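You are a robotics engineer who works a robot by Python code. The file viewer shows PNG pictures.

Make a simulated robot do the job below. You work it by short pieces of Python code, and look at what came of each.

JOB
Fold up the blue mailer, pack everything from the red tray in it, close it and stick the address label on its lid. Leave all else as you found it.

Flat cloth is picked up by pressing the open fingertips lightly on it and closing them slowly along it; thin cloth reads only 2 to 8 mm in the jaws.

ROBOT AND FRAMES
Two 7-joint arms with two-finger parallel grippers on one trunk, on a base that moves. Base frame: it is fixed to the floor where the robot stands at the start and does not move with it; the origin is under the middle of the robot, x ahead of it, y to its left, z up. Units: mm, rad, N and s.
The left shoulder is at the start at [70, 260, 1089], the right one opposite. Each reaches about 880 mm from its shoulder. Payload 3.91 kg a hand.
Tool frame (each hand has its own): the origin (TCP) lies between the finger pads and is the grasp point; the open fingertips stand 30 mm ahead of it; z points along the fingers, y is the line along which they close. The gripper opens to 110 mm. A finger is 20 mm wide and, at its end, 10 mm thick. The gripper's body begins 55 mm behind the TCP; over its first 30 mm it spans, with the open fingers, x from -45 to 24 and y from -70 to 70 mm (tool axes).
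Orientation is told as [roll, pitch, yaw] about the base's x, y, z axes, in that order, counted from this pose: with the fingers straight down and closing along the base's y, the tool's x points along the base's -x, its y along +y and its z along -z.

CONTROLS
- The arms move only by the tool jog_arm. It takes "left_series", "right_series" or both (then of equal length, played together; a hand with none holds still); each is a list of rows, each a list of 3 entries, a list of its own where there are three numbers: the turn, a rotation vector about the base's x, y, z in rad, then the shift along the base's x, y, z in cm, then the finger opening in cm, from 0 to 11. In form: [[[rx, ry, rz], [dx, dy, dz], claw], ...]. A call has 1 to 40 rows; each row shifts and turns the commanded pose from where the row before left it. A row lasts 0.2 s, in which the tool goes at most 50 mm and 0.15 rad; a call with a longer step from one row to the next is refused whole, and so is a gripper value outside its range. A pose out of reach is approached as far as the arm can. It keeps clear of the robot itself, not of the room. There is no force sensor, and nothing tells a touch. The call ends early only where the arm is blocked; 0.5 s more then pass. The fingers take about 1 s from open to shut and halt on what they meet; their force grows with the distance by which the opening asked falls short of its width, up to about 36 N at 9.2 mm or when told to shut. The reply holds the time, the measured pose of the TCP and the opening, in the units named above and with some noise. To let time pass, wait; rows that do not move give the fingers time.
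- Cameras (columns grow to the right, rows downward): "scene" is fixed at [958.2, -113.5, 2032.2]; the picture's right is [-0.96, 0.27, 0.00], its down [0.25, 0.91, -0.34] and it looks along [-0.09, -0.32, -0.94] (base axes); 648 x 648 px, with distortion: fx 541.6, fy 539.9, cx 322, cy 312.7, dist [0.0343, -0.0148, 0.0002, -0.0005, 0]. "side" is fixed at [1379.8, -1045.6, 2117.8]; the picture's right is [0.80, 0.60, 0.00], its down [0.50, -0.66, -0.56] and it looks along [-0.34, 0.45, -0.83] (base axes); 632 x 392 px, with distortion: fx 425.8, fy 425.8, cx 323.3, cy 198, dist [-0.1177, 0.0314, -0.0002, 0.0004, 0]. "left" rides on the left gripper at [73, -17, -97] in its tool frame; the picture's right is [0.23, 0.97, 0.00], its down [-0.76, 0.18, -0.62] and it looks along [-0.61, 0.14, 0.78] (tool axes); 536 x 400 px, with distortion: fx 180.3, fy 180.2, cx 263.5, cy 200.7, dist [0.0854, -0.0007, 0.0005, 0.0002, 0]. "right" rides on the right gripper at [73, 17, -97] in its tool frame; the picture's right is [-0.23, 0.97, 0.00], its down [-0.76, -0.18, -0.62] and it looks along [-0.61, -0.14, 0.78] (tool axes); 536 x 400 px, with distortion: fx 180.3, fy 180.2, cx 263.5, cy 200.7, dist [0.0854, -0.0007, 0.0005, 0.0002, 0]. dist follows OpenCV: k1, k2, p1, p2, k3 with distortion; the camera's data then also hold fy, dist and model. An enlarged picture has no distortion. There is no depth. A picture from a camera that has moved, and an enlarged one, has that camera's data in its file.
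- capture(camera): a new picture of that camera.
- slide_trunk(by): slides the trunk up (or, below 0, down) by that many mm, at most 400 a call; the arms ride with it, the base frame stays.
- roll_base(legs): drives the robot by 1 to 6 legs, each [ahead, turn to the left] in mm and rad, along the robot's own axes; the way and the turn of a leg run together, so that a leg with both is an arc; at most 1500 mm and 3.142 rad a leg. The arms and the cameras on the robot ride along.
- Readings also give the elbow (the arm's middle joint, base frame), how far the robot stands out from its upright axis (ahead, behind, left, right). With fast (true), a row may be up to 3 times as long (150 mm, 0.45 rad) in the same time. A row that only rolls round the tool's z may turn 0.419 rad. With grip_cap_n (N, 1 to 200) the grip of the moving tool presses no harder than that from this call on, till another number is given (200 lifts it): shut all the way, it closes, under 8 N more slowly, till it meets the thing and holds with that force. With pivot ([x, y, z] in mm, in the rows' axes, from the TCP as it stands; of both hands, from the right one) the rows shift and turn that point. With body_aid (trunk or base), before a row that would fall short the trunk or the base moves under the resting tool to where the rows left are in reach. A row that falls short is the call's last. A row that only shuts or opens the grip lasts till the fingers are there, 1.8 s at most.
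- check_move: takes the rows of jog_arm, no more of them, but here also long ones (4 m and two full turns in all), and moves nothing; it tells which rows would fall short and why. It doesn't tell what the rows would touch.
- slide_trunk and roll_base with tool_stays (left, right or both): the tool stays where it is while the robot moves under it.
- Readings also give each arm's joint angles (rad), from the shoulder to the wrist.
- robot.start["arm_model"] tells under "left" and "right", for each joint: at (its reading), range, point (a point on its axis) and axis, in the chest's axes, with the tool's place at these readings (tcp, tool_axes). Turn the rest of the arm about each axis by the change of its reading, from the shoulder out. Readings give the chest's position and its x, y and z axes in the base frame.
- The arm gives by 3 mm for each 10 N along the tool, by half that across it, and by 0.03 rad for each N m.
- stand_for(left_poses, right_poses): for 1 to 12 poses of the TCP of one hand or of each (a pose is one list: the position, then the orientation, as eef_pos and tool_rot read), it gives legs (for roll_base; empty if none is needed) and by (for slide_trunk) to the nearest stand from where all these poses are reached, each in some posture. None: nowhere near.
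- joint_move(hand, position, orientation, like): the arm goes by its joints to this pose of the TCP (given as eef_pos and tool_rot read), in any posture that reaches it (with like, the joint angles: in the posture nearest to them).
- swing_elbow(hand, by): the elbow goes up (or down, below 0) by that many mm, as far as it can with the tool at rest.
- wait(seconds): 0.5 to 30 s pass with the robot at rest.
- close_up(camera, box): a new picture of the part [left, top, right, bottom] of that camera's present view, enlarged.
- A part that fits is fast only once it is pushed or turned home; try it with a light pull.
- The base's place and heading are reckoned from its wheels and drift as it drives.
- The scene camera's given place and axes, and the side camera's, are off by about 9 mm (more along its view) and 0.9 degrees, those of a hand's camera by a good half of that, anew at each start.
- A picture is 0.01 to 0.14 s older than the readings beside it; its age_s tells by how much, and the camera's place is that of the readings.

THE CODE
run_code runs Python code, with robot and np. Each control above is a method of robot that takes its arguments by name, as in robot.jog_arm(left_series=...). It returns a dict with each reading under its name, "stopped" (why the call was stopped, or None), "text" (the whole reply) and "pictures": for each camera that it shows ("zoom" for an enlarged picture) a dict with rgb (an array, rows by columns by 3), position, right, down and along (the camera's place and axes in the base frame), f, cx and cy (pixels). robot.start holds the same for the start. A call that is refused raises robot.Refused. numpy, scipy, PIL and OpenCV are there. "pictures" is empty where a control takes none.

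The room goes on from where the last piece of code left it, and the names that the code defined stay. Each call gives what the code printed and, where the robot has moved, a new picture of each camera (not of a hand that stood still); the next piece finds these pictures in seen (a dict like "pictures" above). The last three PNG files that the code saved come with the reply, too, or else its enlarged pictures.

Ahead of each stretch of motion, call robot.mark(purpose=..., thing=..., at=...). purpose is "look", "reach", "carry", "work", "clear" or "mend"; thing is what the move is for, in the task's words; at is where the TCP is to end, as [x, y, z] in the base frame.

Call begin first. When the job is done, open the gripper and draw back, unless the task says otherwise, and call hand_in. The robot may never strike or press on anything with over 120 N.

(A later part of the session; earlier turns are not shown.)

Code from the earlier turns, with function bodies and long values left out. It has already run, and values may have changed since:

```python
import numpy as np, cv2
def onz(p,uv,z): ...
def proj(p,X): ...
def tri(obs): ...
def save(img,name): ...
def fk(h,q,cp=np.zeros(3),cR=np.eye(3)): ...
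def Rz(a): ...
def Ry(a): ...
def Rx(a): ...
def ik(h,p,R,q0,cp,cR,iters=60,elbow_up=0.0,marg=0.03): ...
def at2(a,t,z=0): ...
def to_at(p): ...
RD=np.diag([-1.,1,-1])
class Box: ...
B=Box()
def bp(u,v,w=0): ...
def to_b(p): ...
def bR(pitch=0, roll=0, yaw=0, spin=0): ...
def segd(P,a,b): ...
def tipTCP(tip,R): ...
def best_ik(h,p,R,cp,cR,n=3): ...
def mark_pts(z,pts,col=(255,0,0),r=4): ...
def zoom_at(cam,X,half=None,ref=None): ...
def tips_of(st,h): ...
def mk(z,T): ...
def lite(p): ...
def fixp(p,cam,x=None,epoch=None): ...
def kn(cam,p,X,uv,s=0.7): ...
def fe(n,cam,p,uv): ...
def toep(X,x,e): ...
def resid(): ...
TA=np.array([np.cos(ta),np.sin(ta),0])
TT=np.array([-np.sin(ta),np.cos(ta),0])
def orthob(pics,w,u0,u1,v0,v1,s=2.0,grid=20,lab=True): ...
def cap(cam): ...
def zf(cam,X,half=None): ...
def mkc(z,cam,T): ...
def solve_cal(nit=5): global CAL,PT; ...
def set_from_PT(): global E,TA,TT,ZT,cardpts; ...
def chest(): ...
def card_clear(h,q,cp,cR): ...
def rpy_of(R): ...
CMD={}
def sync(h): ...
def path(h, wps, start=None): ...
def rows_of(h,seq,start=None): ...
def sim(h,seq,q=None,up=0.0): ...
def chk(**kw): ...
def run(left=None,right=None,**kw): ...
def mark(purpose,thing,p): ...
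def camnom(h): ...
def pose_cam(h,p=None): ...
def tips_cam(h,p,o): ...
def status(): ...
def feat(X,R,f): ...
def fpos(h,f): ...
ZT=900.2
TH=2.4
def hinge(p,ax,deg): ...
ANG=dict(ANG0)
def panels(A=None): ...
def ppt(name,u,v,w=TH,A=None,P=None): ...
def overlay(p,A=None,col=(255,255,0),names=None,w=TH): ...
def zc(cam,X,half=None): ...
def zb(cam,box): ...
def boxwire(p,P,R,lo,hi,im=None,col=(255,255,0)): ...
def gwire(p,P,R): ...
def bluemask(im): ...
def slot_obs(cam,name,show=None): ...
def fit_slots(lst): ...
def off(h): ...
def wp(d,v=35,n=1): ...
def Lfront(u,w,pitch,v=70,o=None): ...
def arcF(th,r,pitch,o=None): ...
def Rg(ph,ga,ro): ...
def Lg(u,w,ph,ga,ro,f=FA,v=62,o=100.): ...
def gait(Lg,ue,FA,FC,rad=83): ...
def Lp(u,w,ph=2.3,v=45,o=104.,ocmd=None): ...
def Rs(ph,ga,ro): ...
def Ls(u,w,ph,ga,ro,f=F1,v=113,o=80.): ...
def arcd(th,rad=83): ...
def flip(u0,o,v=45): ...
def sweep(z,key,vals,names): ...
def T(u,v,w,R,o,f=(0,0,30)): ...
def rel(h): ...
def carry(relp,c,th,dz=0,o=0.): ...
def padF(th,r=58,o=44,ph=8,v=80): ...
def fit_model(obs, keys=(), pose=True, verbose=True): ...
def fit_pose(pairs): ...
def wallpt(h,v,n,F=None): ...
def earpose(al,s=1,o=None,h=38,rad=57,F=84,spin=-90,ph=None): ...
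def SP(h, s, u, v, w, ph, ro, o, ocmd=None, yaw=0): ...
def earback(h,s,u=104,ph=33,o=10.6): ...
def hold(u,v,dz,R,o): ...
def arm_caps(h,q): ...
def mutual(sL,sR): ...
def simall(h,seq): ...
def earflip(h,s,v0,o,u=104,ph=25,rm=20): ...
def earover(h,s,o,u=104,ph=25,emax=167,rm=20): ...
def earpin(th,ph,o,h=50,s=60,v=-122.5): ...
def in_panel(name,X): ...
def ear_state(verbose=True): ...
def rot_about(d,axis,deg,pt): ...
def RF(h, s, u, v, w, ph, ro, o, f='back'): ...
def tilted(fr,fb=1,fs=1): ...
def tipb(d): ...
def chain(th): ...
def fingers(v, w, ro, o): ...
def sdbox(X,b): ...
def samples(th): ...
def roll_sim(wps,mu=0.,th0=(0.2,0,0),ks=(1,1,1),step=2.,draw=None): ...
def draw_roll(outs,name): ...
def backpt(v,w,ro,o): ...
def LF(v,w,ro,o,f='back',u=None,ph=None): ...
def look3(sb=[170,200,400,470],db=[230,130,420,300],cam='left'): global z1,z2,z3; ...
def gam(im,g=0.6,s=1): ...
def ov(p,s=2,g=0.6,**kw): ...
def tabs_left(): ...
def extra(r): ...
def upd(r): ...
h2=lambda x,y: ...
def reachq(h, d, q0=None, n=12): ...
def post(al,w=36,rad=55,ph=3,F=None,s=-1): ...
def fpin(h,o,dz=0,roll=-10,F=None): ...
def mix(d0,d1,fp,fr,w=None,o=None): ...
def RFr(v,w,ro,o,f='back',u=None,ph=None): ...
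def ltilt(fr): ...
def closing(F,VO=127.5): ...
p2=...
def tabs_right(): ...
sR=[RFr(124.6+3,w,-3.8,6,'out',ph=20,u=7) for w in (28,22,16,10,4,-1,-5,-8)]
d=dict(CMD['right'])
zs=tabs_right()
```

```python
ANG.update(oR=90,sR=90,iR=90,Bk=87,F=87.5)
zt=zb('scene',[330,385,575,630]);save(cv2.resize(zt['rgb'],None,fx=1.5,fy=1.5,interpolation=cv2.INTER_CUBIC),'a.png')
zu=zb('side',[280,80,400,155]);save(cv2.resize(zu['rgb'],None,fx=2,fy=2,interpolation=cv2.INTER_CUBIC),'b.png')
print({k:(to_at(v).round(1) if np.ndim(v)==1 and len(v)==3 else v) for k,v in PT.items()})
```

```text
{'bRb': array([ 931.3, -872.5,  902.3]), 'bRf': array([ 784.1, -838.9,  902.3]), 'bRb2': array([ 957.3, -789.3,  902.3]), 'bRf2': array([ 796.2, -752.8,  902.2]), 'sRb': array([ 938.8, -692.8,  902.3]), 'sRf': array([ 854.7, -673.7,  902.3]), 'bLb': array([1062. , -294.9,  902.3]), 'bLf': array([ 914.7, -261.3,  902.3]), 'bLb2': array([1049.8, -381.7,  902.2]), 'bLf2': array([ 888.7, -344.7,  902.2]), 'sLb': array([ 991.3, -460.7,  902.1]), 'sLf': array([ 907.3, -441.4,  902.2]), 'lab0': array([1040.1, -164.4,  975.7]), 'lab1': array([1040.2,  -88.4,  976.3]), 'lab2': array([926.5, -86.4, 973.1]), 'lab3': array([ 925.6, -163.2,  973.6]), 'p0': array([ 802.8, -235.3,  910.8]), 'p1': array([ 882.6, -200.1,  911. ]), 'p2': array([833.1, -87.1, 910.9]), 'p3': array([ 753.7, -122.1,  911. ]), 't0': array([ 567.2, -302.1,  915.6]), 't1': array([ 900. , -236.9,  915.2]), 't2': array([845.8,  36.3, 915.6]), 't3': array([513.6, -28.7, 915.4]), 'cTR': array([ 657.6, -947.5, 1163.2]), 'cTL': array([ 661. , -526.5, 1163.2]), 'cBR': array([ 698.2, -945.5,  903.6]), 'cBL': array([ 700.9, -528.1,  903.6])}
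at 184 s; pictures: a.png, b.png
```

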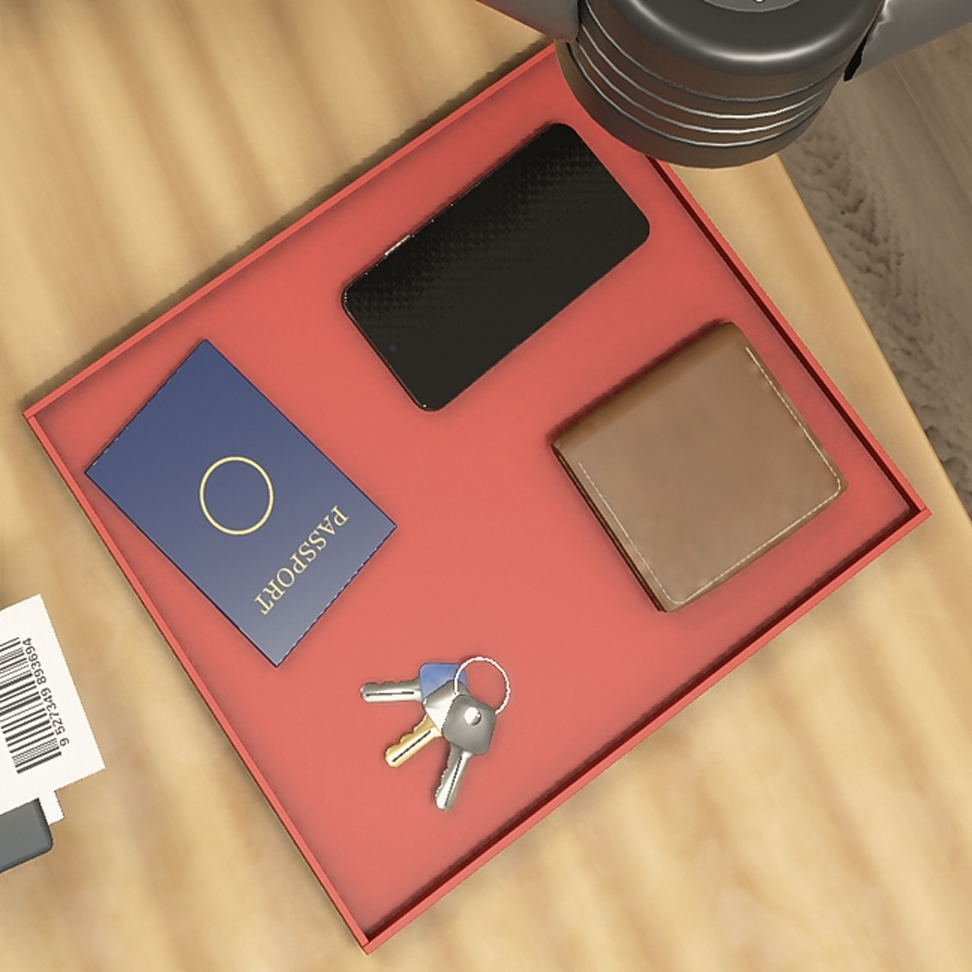

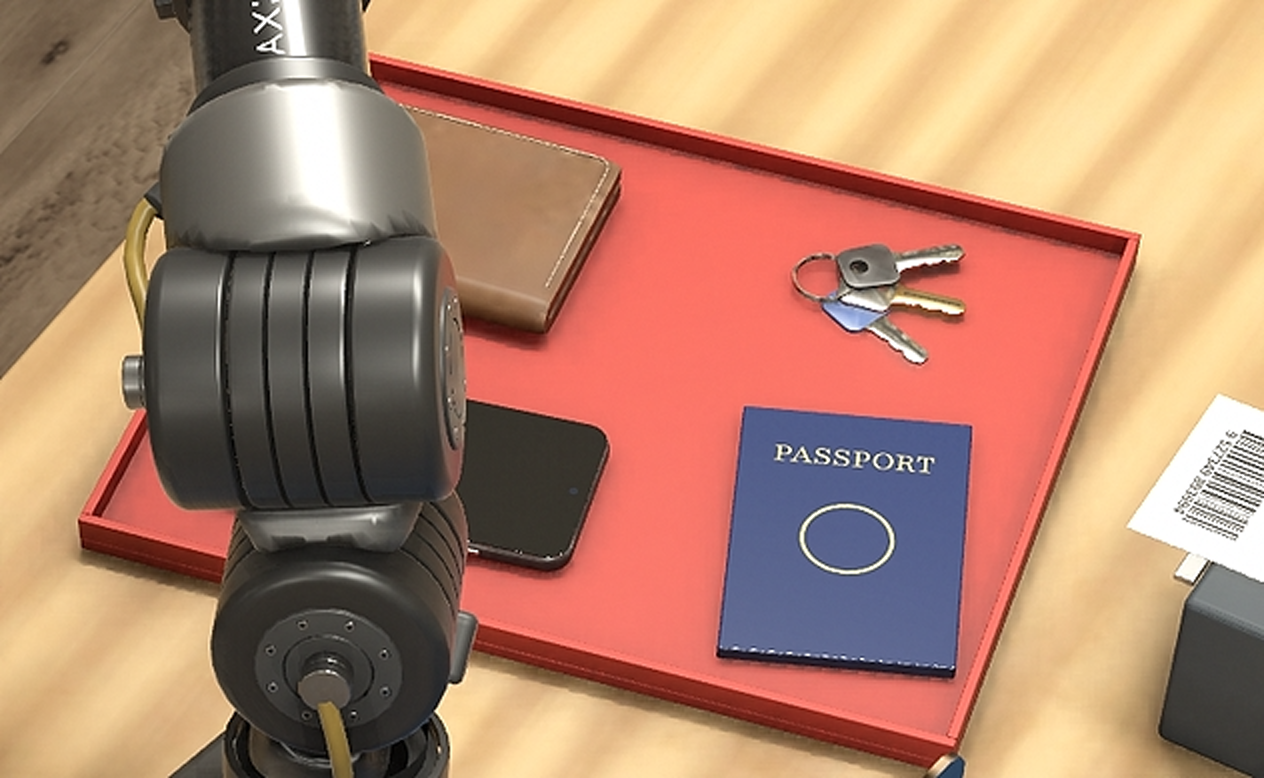

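```python
k1=zb('scene',[410,535,475,600]);k2=zb('side',[350,96,392,122]);k3=zb('side',[318,88,356,138])
save(k1['rgb'],'a.png');save(cv2.resize(k2['rgb'],None,fx=2,fy=2,interpolation=cv2.INTER_CUBIC),'b.png');save(cv2.resize(k3['rgb'],None,fx=2,fy=2,interpolation=cv2.INTER_CUBIC),'c.png')
s15=lambda x,y:((x+.5)/1.5-.5,(y+.5)/1.5-.5)
for nm,a,b in (('p0',(206,339),(719,646)),('p1',(85,471),(955,665)),('p2',(278,667),(972,426)),('p3',(397,526),(744,407)),('t2',(366,954),(1140,235)),('t2floor',(371,938),(1121,254)),('camdot',(392,348),(574,491)),('keyhole',(474,716),(858,267)),('keytip1',(361,692),(925,360)),('keytip2',(391,764),(965,307)),('keytip3',(443,808),(963,252)),('wstitch',(668,603),(612,165))):
    X,e=tri([(zt,s15(*a)),(zu,h2(*b))]);print(nm,to_at(X).round(1),e)
```

```text
p0 [ 802.9 -235.3  912.8] [0.0, 0.0]
p1 [ 882.7 -201.6  914.7] [0.0, 0.0]
p2 [832.9 -86.6 910.9] [0.2, 0.2]
p3 [ 753.  -121.4  910.8] [0.1, 0.1]
t2 [846.3  35.7 915.8] [0.5, 0.5]
t2floor [840.5  33.4 905. ] [0.3, 0.3]
camdot [ 720.1 -196.7  915.6] [0.0, 0.0]
keyhole [756.5 -32.7 912.2] [0.1, 0.1]
keytip1 [800.7 -61.6 908.4] [0.0, 0.0]
keytip2 [801.4 -28.6 909.2] [0.1, 0.1]
keytip3 [787.5  -3.  910.7] [0.3, 0.3]
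wstitch [651.9 -43.8 925.6] [0.5, 0.5]
at 184 s; pictures: a.png, b.png, c.png
```

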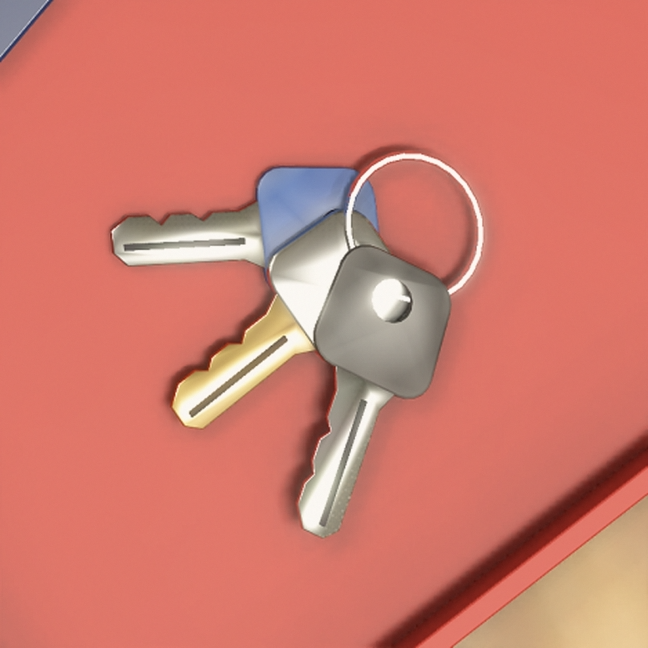

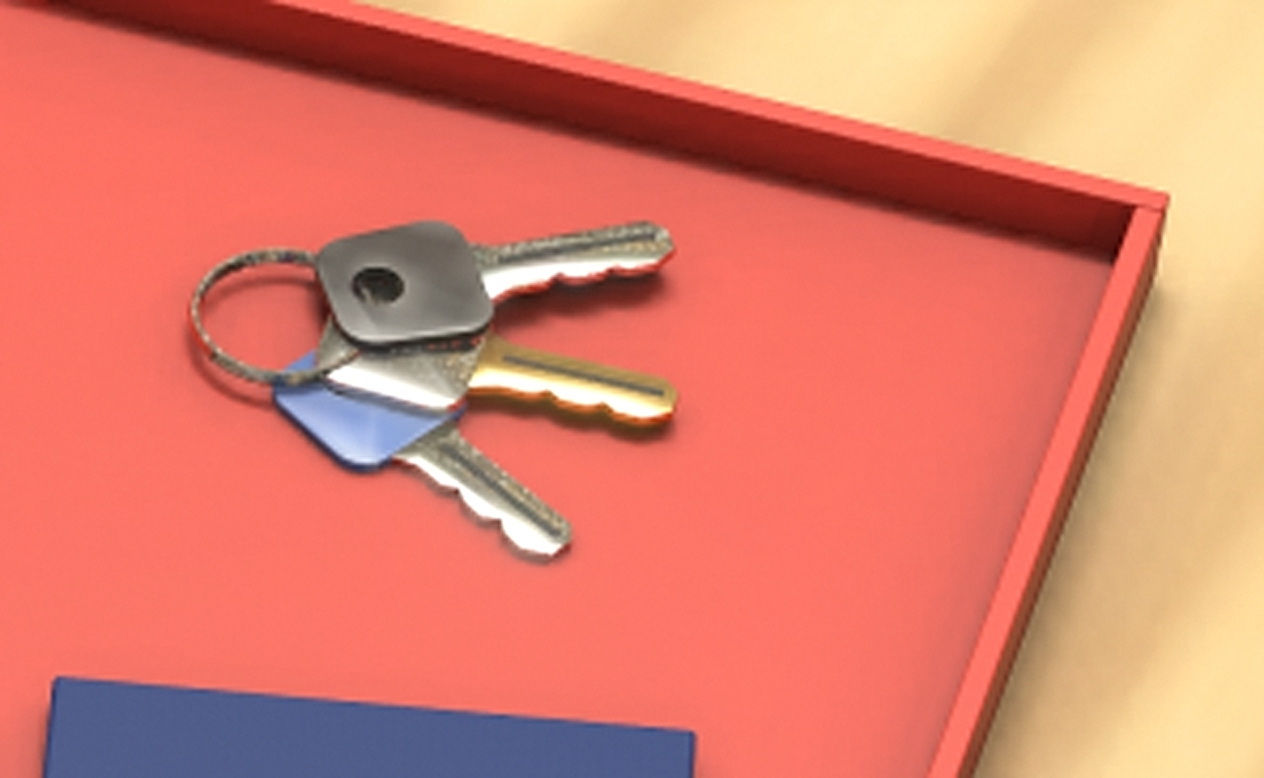

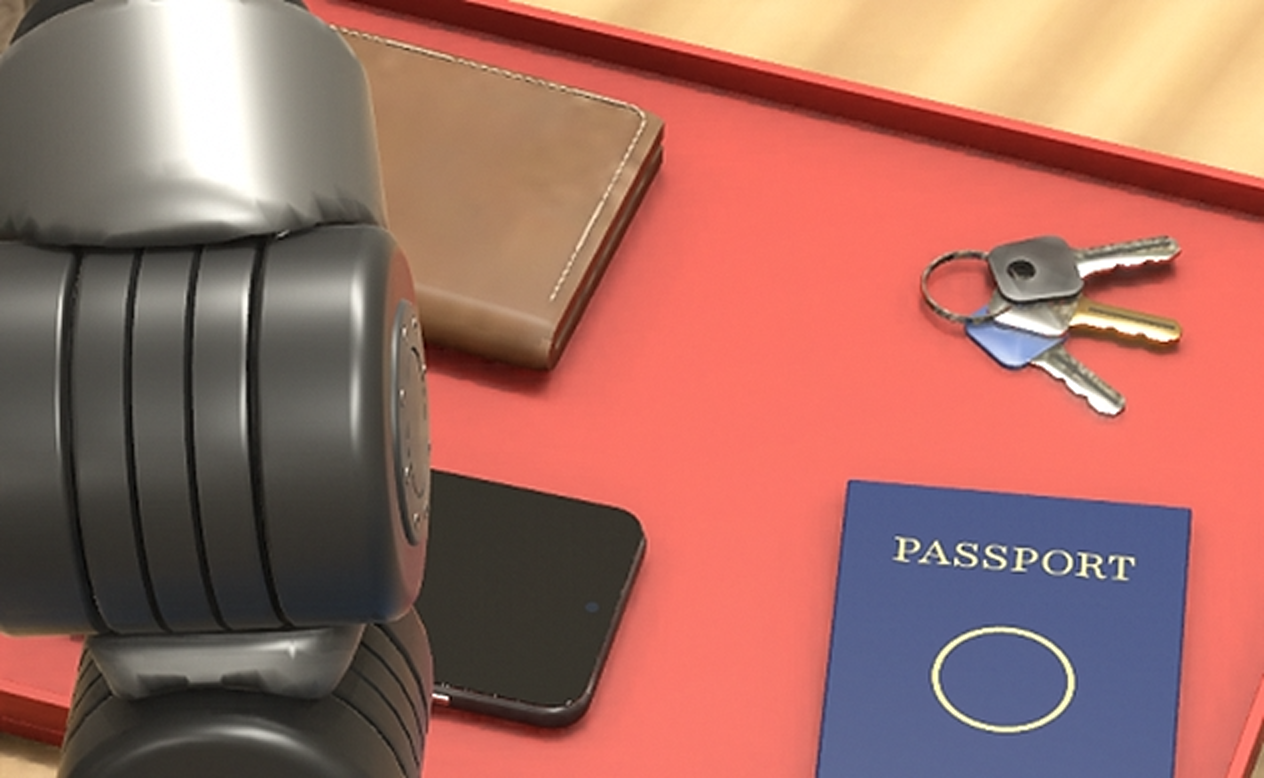

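```python
ZF=905.
def at_on(p,pts,z,f=lambda x,y:(x,y)): return np.array([to_at(X)[:2] for X in onz(p,[f(*q) for q in pts],z)])
def lineX(a,b,c,d):
    A=np.array([b-a,c-d]).T;s=np.linalg.solve(A,c-a);return a+s[0]*(b-a)
def quad(edges):
    return np.array([lineX(*edges[i-1],*edges[i]) for i in range(4)])
ph_e=[at_on(zt,e,914,s15) for e in ([(355,279),(545,127)],[(577,135),(646,217)],[(643,245),(447,403)],[(418,403),(345,311)])]
wa_e=[at_on(zt,e,920,s15) for e in ([(556,434),(722,323)],[(738,330),(846,480)],[(843,496),(675,611)],[(660,607),(553,446)])]
ITEM=dict(phone=quad(ph_e),wallet=quad(wa_e),passport=at_on(zt,[(206,339),(85,471),(278,667),(397,526)],911,s15))
TRAY=np.array([to_at(PT['t%d'%i])[:2] for i in range(4)])
for k,q in ITEM.items():
    e=np.roll(q,-1,0)-q;print(k,q.round(1).tolist(),'c',q.mean(0).round(1),'len',np.linalg.norm(e,axis=1).round(1),'ang',np.degrees(np.arctan2(e[:,1],e[:,0])).round(1))
KP=dict(blueA=(262,172),blueB=(356,170),blueC=(260,205),dark1=(345,247),dark2=(450,283),dark3=(425,396),dark4=(315,335),ringR=(484,228),ringT=(412,154),t1=(111,240),t2=(180,418),t3=(320,537))
for k,v in KP.items(): print(k,at_on(k1,[v],909).round(1))
def ortho_at(p,z,a0,a1,t0,t1,s=2.):
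    W=int((t1-t0)*s);H=int((a1-a0)*s);jj,ii=np.meshgrid(np.arange(W),np.arange(H))
    o=at2(0,0,z);X=o+(a1-ii/s).reshape(-1,1)*TA+(t1-jj/s).reshape(-1,1)*TT
    uv=proj(p,X).reshape(H,W,2).astype(np.float32);im=cv2.remap(p['rgb'],uv[...,0],uv[...,1],cv2.INTER_CUBIC)
    f=lambda a,t:(int((t1-t)*s),int((a1-a)*s))
    for a in range(int(np.ceil(a0/50))*50,int(a1),50): cv2.putText(im,str(a),f(a,t1-2),0,0.4,(255,255,0));cv2.line(im,f(a,t1),f(a,t1-8),(255,255,0))
    for t in range(int(np.ceil(t0/50))*50,int(t1),50): cv2.putText(im,str(t),f(a1-10,t),0,0.4,(255,255,0));cv2.line(im,f(a1,t),f(a1-5,t),(255,255,0))
    return im,f
im,f=ortho_at(zt,912,500,920,-320,60)
for q in ITEM.values(): cv2.polylines(im,[np.array([f(*p) for p in q])],True,(0,255,0),1)
save(im,'a.png');print(TA,TT)
```

```text
phone [[736.0, -229.9], [589.8, -267.1], [570.9, -196.1], [717.2, -160.5]] c [ 653.5 -213.4] len [150.9  73.5 150.6  72. ] ang [-165.7  104.9   13.7  -74.9]
wallet [[669.4, -129.9], [560.3, -146.4], [544.0, -53.6], [654.4, -37.6]] c [607.  -91.9] len [110.3  94.2 111.6  93.4] ang [-171.4  100.     8.2  -80.7]
passport [[802.7, -235.4], [882.5, -201.5], [832.7, -86.7], [753.2, -121.4]] c [ 817.8 -161.2] len [ 86.7 125.1  86.8 124.2] ang [  23.   113.4 -156.4  -66.5]
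blueA [[769.3 -61.4]]
blueB [[752.7 -55. ]]
blueC [[772.2 -56.4]]
dark1 [[760.6 -43.8]]
dark2 [[745.1 -30.8]]
dark3 [[758.2 -15.4]]
dark4 [[772.5 -32.5]]
ringR [[734.9 -36.8]]
ringT [[741.7 -53.4]]
t1 [[800.8 -61.7]]
t2 [[802.1 -29.5]]
t3 [[786.9  -1.7]]
[0.99  0.143 0.   ] [-0.143  0.99   0.   ]
at 184 s; pictures: a.png
```

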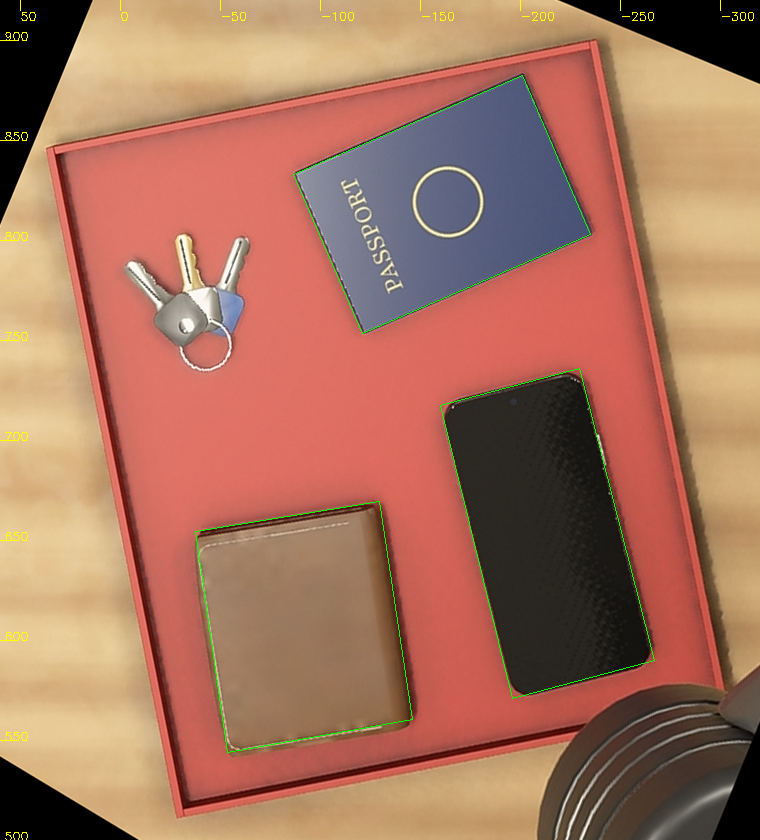

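```python
ATH=np.arctan2(TA[1],TA[0])
print(np.degrees(B.th),np.degrees(ATH),to_at(B.c))
def tR(yaw=0,pitch=0,roll=0,spin=180):
    # orientation in table axes: yaw about z from the table's a axis
    return Rz(ATH+np.radians(yaw))@Rx(np.radians(roll))@Ry(-np.radians(pitch))@Rz(np.radians(spin))@RD
def TP(a,t,z,R,o): return dict(p=feat(at2(a,t,z),R,(0,0,30)),R=R,o=float(o))
def tipat(d): return to_at(d['p']+d['R'][:,2]*30).round(1)
print(tipat(CMD['left']),tipat(CMD['right']))
```

```text
3.1417972342238674 8.216696097658561 [ 875.678 -575.927  900.2  ]
[ 798.6 -505.8  927.2] [ 871.6 -700.7  893.5]
at 184 s; pictures: none, as the robot has not moved
```

```python
BOX1=at2(838,-435,ZT);shiftB=BOX1-B.c
sR=[RFr(v+o/2,w,ro,o,'out',ph=ph,u=u) for v,w,ro,o,ph,u in ((124,6,-3,20,20,7),(123,22,-1.5,24,19,5),(122.3,48,0,28,17,2),(122.3,76,0,28,15,-1),(124,104,3,28,13,-4))]
RW=TP(872,-712,ZT+150,bR(pitch=10,roll=35,spin=180),0)
sR+=path('right',[wp(RW,30)],start=sR[-1])
Lh=dict(CMD['left']);Lu=dict(Lh,p=Lh['p']+[0,0,5.0])
ease=lambda s:(1-np.cos(np.pi*s))/2
sL=[Lh]*3+[dict(Lh,p=Lh['p']+[0,0,3.0]),Lu]+[dict(Lu,p=Lu['p']+shiftB*ease(i/7)) for i in range(1,8)]
pc=ITEM['passport'].mean(0);pyaw=23.3
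pg=pc+6*np.array([-np.sin(np.radians(pyaw)),np.cos(np.radians(pyaw))])
Rp=tR(yaw=pyaw,spin=-90)
P_above=TP(*pg,ZF+32,Rp,94);P_grip=TP(*pg,ZF+0.0,Rp,94)
E=dict(sL[-1])
sL2=[dict(E,o=30.)]*2+path('left',[wp(mix(E,P_above,0,0.05,66,36),40),wp(mix(E,P_above,0.04,0.2,102,44),40),wp(mix(E,P_above,0.45,0.6,114,94),42),wp(mix(E,P_above,0.85,0.9,96,94),42),wp(mix(E,P_above,1,1,62,94),42),wp(P_above,30)],start=dict(E,o=30.))
print(simall('right',sR));print(simall('left',sL+sL2));print(mutual(sL+sL2,sR));chk(left=sL+sL2,right=sR)
for d in sL2: print(tipat(d),round(d['o']))
```

```text
([45, 56, 76, 97, 113, 118, 118, 113, 106, 97], 0, array([ 1.75,  0.58, -1.86,  1.37, -0.78,  0.38, -0.45]))
([92, 92, 92, 92, 92, 94, 101, 111, 126, 143, 157, 162, 162, 162, 153, 148, 171, 195, 218, 244, 270, 297, 314, 331, 336], 0, array([ 1.67,  0.57, -2.01,  1.06, -1.28,  0.26,  0.9 ]))
[89, 88, 91, 96, 110, 135, 172, 218, 259, 292, 313, 320, 320, 320, 319, 326, 348, 371, 395, 418, 442, 466, 479, 492, 489]
left 25 rows; sim (np.float64(0.0), 92, array([ 1.67,  0.57, -2.01,  1.06, -1.28,  0.26,  0.9 ])) | every row is in reach
right 10 rows; sim (np.float64(0.0), 45, array([ 1.75,  0.58, -1.86,  1.37, -0.78,  0.38, -0.45])) | every row is in reach
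[ 761.  -364.9  932.2] 30
[ 761.  -364.9  932.2] 30
[ 761.  -364.9  966.2] 36
[ 763.1 -356.5 1002.2] 44
[ 770.6 -327.9 1006.2] 94
[ 778.1 -299.3 1010.2] 94
[ 785.5 -270.8 1014.2] 94
[ 792.7 -242.9 1008.2] 94
[ 800.  -215.  1002.2] 94
[ 807.2 -187.1  996.2] 94
[ 811.3 -171.4  979.2] 94
[ 815.4 -155.7  962.2] 94
[ 815.4 -155.7  937. ] 94
at 184 s; pictures: scene, side
```

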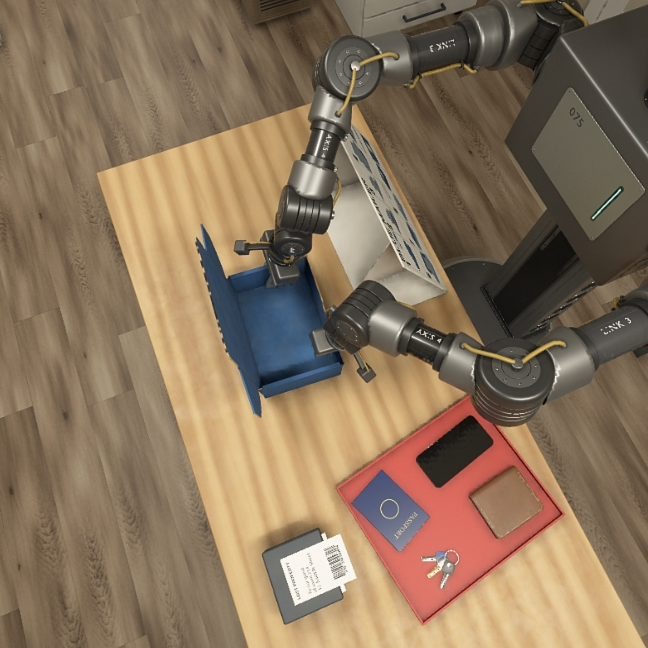

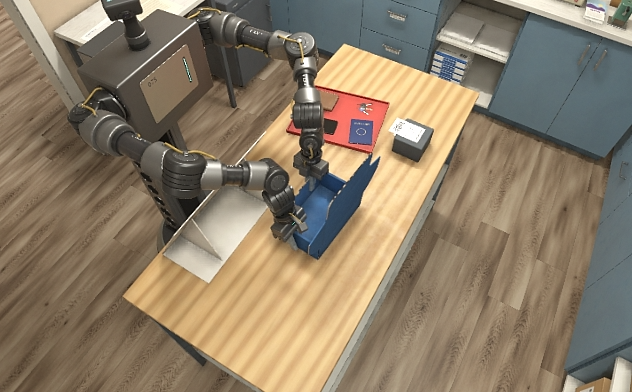

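```python
mark('carry','blue mailer',sL[-1]['p'])
r=run(left=sL,right=sR)
B.c=BOX1.copy()
mark('reach','passport',P_grip['p'])
r=run(left=sL2);status()
z1=zb('scene',[225,275,425,500]);z2=zb('side',[265,115,400,250]);z3=fixp(cap('left'),'left')
save(overlay(z1,w=TH/2),'a.png');save(overlay(z2,w=TH/2),'b.png')
def draw_at(p,q,z,col=(0,255,0),im=None):
    im=p['rgb'].copy() if im is None else im
    X=np.vstack([np.linspace(at2(*a,z),at2(*b,z),10) for a,b in zip(q,np.roll(q,-1,0))])
    cv2.polylines(im,[(proj(p,X)*16).astype(np.int32)],False,col,1,cv2.LINE_AA,4);return im
z3=zb('left',[120,40,420,264]);im=draw_at(z3,ITEM['passport'],911);im=draw_at(z3,TRAY,915.5,im=im);save(cv2.resize(im,None,fx=2,fy=2,interpolation=cv2.INTER_CUBIC),'c.png')
```

```text
left tip(box) [-46.3 279.   37.4] meas-cmd [0.8 2.8 0.6] [-0.     0.001 -0.002] open 94.3 q [ 1.7   0.58 -2.1   1.11 -1.2   0.3   0.96] card 338
right tip(box) [  59.7 -273.4  149.4] meas-cmd [ 1.2 -0.4 -0.6] [ 0.    -0.001 -0.006] open 0.0 q [ 1.74  0.59 -1.87  1.4  -0.77  0.36 -0.44] card 101
t 191.1 chest [275.1, -522.9, 1276.8]
at 191 s; pictures: scene, right, left, side, a.png, b.png, c.png
```

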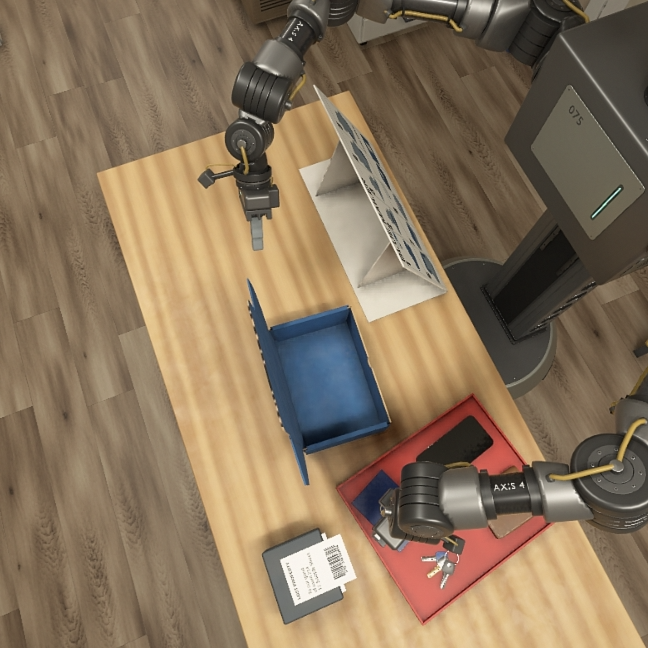

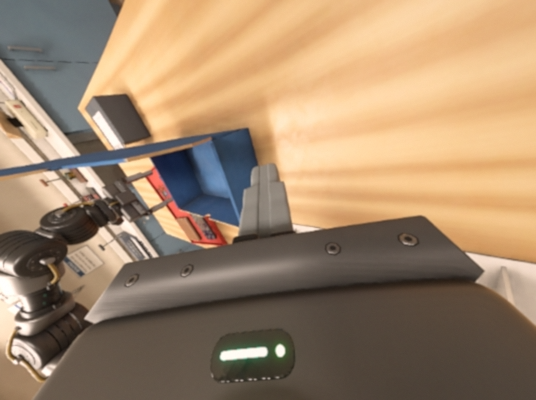

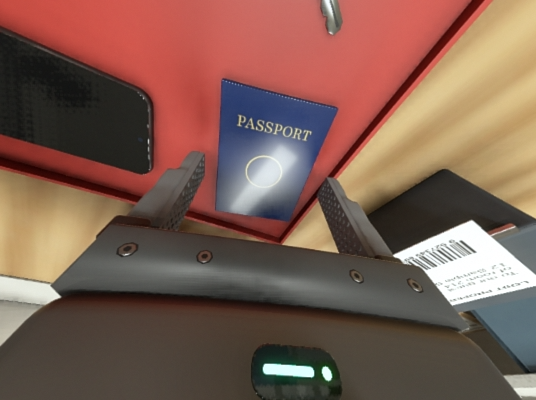

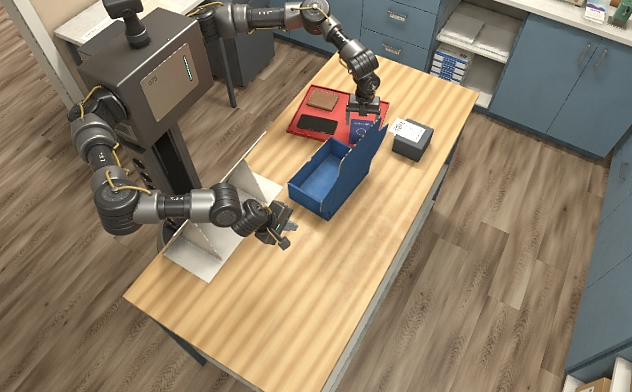

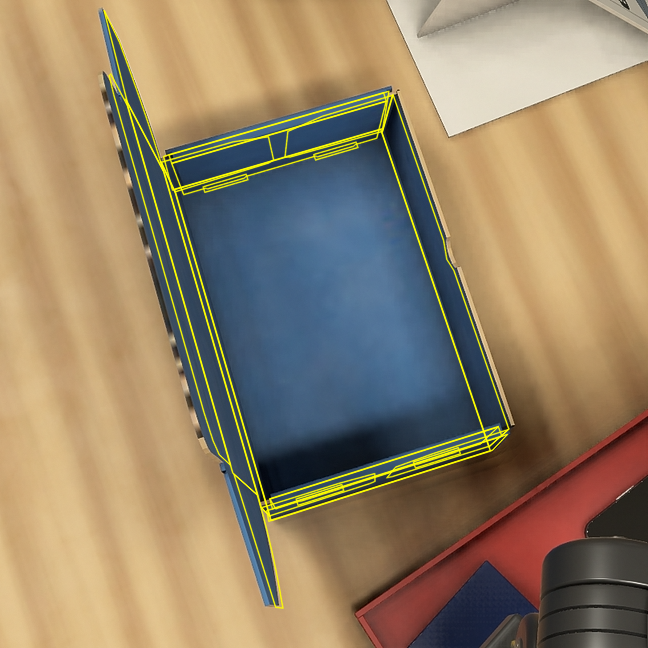

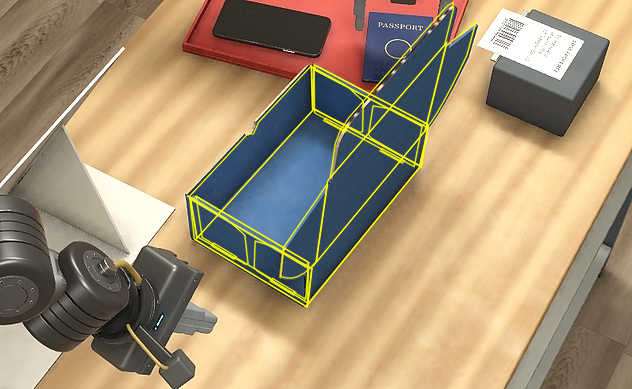

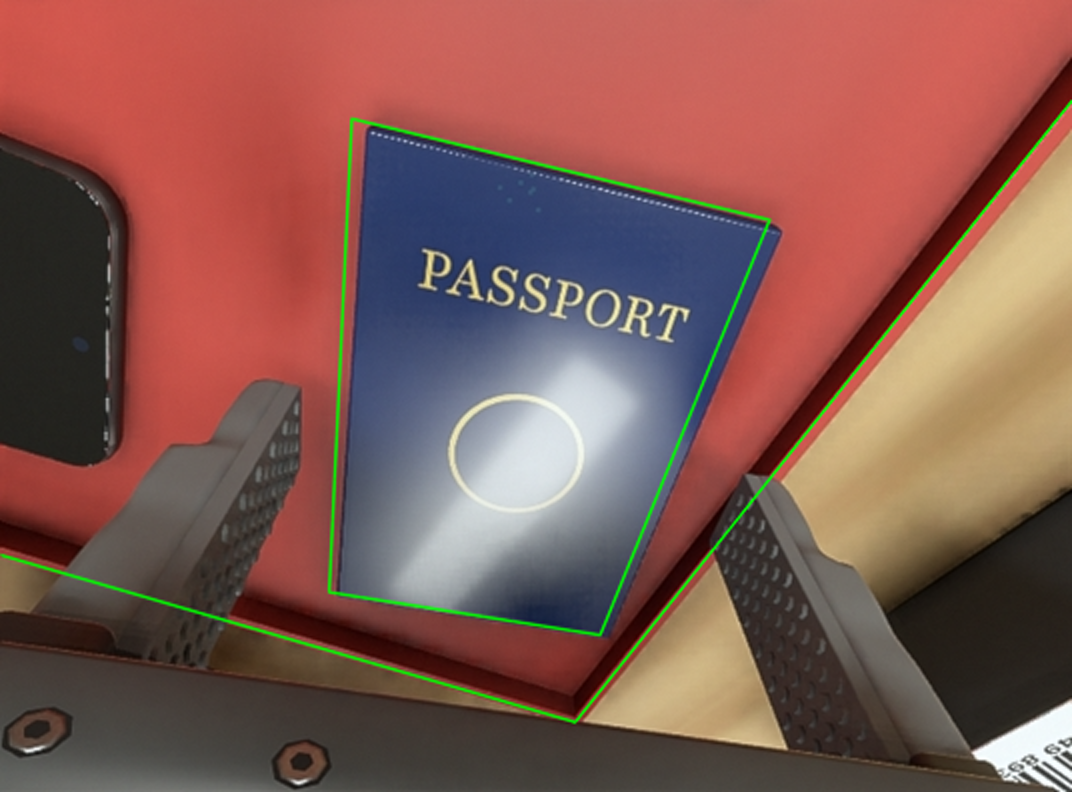

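```python
def in_tool(h,X):
    p,R=pose_cam(h);return ((np.atleast_2d(X)-p)@R)
Xc=onz(z3,[h2(*q) for q in [(338,592),(611,636),(781,234),(368,133)]],911)
print(np.array([to_at(x) for x in Xc]).round(1));print(in_tool('left',Xc).round(1))
Xr=onz(z3,[h2(*q) for q in [(800,437),(700,558),(1000,185)]],915.5);print(in_tool('left',Xr).round(1))
za=zb('scene',[262,295,402,465]);save(cv2.resize(gam(za['rgb'],.8),None,fx=1.5,fy=1.5,interpolation=cv2.INTER_CUBIC),'a.png')
zd=zb('side',[280,130,380,225]);save(cv2.resize(gam(zd['rgb'],.8),None,fx=2,fy=2,interpolation=cv2.INTER_CUBIC),'b.png')
zl=zb('left',[380,160,536,340]);save(cv2.resize(zl['rgb'],None,fx=2,fy=2,interpolation=cv2.INTER_CUBIC),'c.png')
```

```text
[[ 805.  -233.8  911. ]
 [ 885.9 -199.8  911. ]
 [ 836.9  -87.1  911. ]
 [ 756.9 -121.7  911. ]]
[[-69.7 -42.4  56.6]
 [-70.3  45.3  56.5]
 [ 52.6  44.7  56.5]
 [ 52.3 -42.5  56.6]]
[[ 11.   68.7  52. ]
 [-30.6  58.9  52. ]
 [ 70.6  81.2  52. ]]
at 191 s; pictures: a.png, b.png, c.png
```

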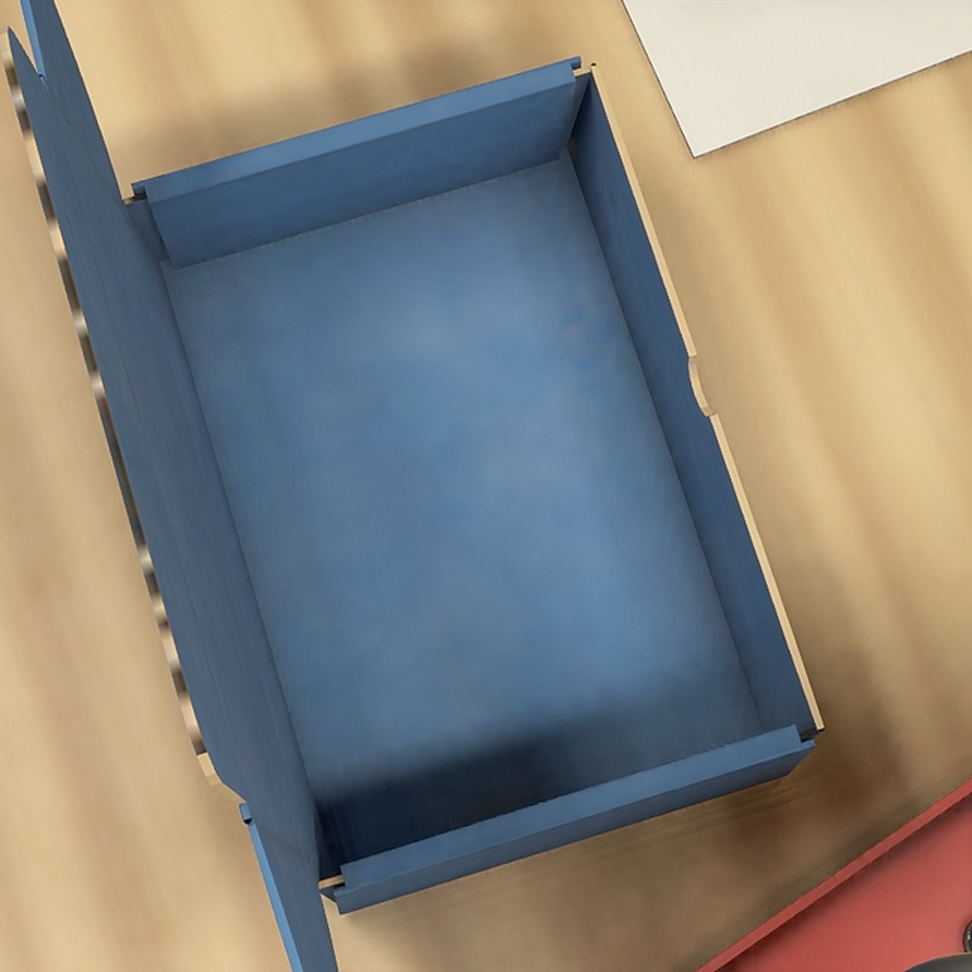

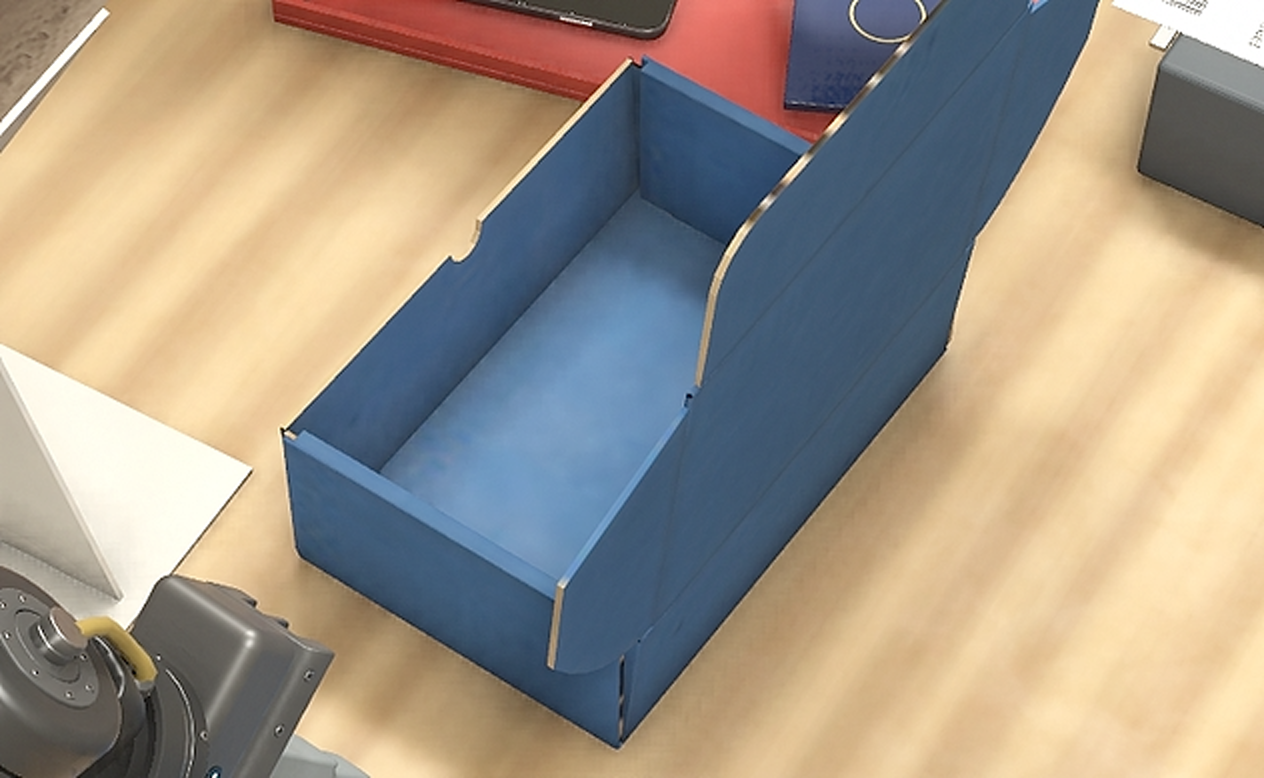

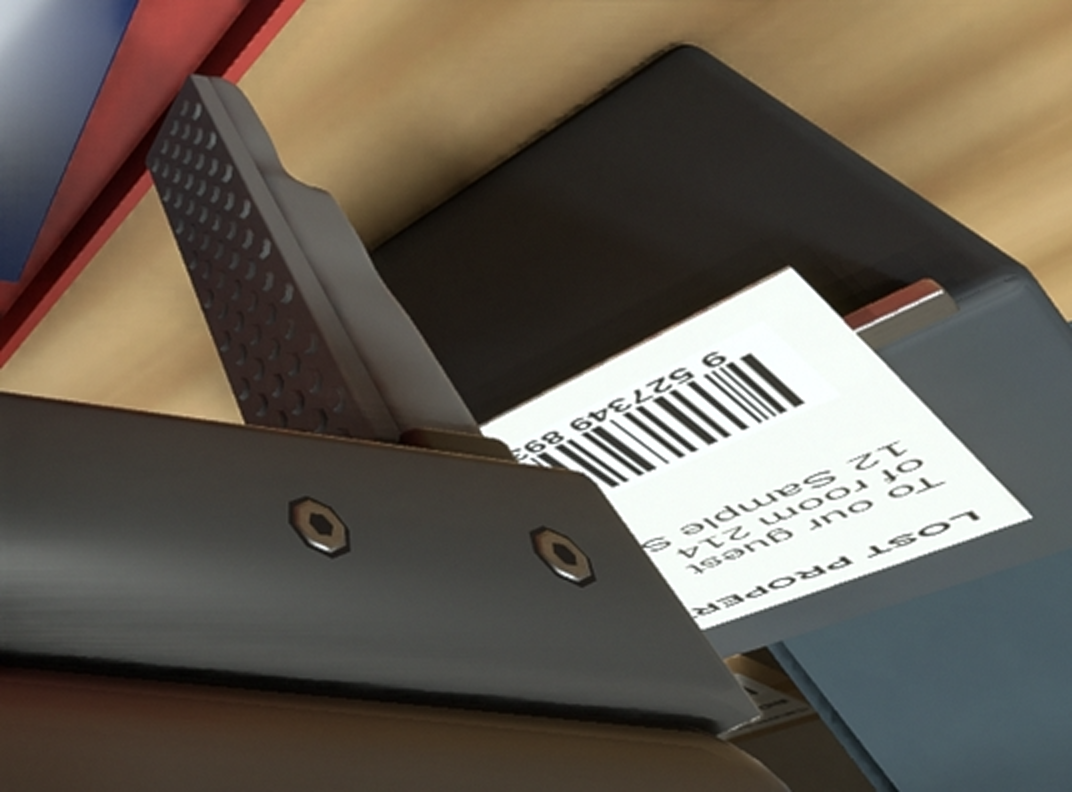

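```python
obs=[(za,'F',-164,-122.5,TH/2,s15(593,70)),(za,'F',-164,122.5,TH/2,s15(820,728)),(za,'oL',82.6,208.5,0,s15(336,900)),(za,'oL',-82.6,208.5,0,s15(815,744)),(za,'oL',82.6,126,0,s15(340,913)),(za,'oL',-82.6,126,0,s15(789,774)),
 (za,'iR',75.6,-296,0,s15(176,269)),(za,'iR',-75.6,-296,0,s15(560,158)),
 (zd,'oR',-82.6,-126,0,h2(298,553)),(zd,'oR',82.6,-126,0,h2(618,746)),(zd,'Bk',81,122.5,0,h2(945,348)),(zd,'F',-164,122.5,TH/2,h2(630,61)),(zd,'wR',291,-188,TH,h2(557,585)),(zd,'wR',234,-188,TH,h2(549,666))]
fit_model(obs,['Bk','F'])
dy=CMD['left']['R'][:,1]*0.5
sL=[dict(P_grip,p=P_grip['p']+dy+[0,0,z]) for z in (16,6,1,-0.5)]
sL+=[dict(sL[-1],o=70.)]*2
r=run(left=sL,grip_cap_n=16);status()
zl=zb('left',[120,40,420,264]);save(cv2.resize(zl['rgb'],None,fx=2,fy=2,interpolation=cv2.INTER_CUBIC),'a.png')
zd=zb('side',[340,105,390,150]);save(cv2.resize(zd['rgb'],None,fx=2,fy=2,interpolation=cv2.INTER_CUBIC),'b.png')
```

```text
box [ 835.2 -435.7  900.2] 2.97 {'Bk': 85.5, 'F': 86.8} res [1.1 1.  1.8 0.8 1.4 1.3 0.3 0.7 0.6 1.2 2.3 1.3 1.  0.8]
left tip(box) [-45.3 279.7   5.9] meas-cmd [-0.6  2.4  1.6] [-0.001 -0.    -0.002] open 87.4 q [ 1.64  0.56 -2.1   1.07 -1.15  0.28  0.94] card 336
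right tip(box) [  62.8 -272.4  149.6] meas-cmd [ 0.7 -0.6 -0.4] [ 0.001 -0.001 -0.006] open 0.0 q [ 1.74  0.59 -1.87  1.4  -0.77  0.36 -0.44] card 99
t 193.5 chest [273.6, -522.9, 1275.4]
at 194 s; pictures: scene, left, side, a.png, b.png
```

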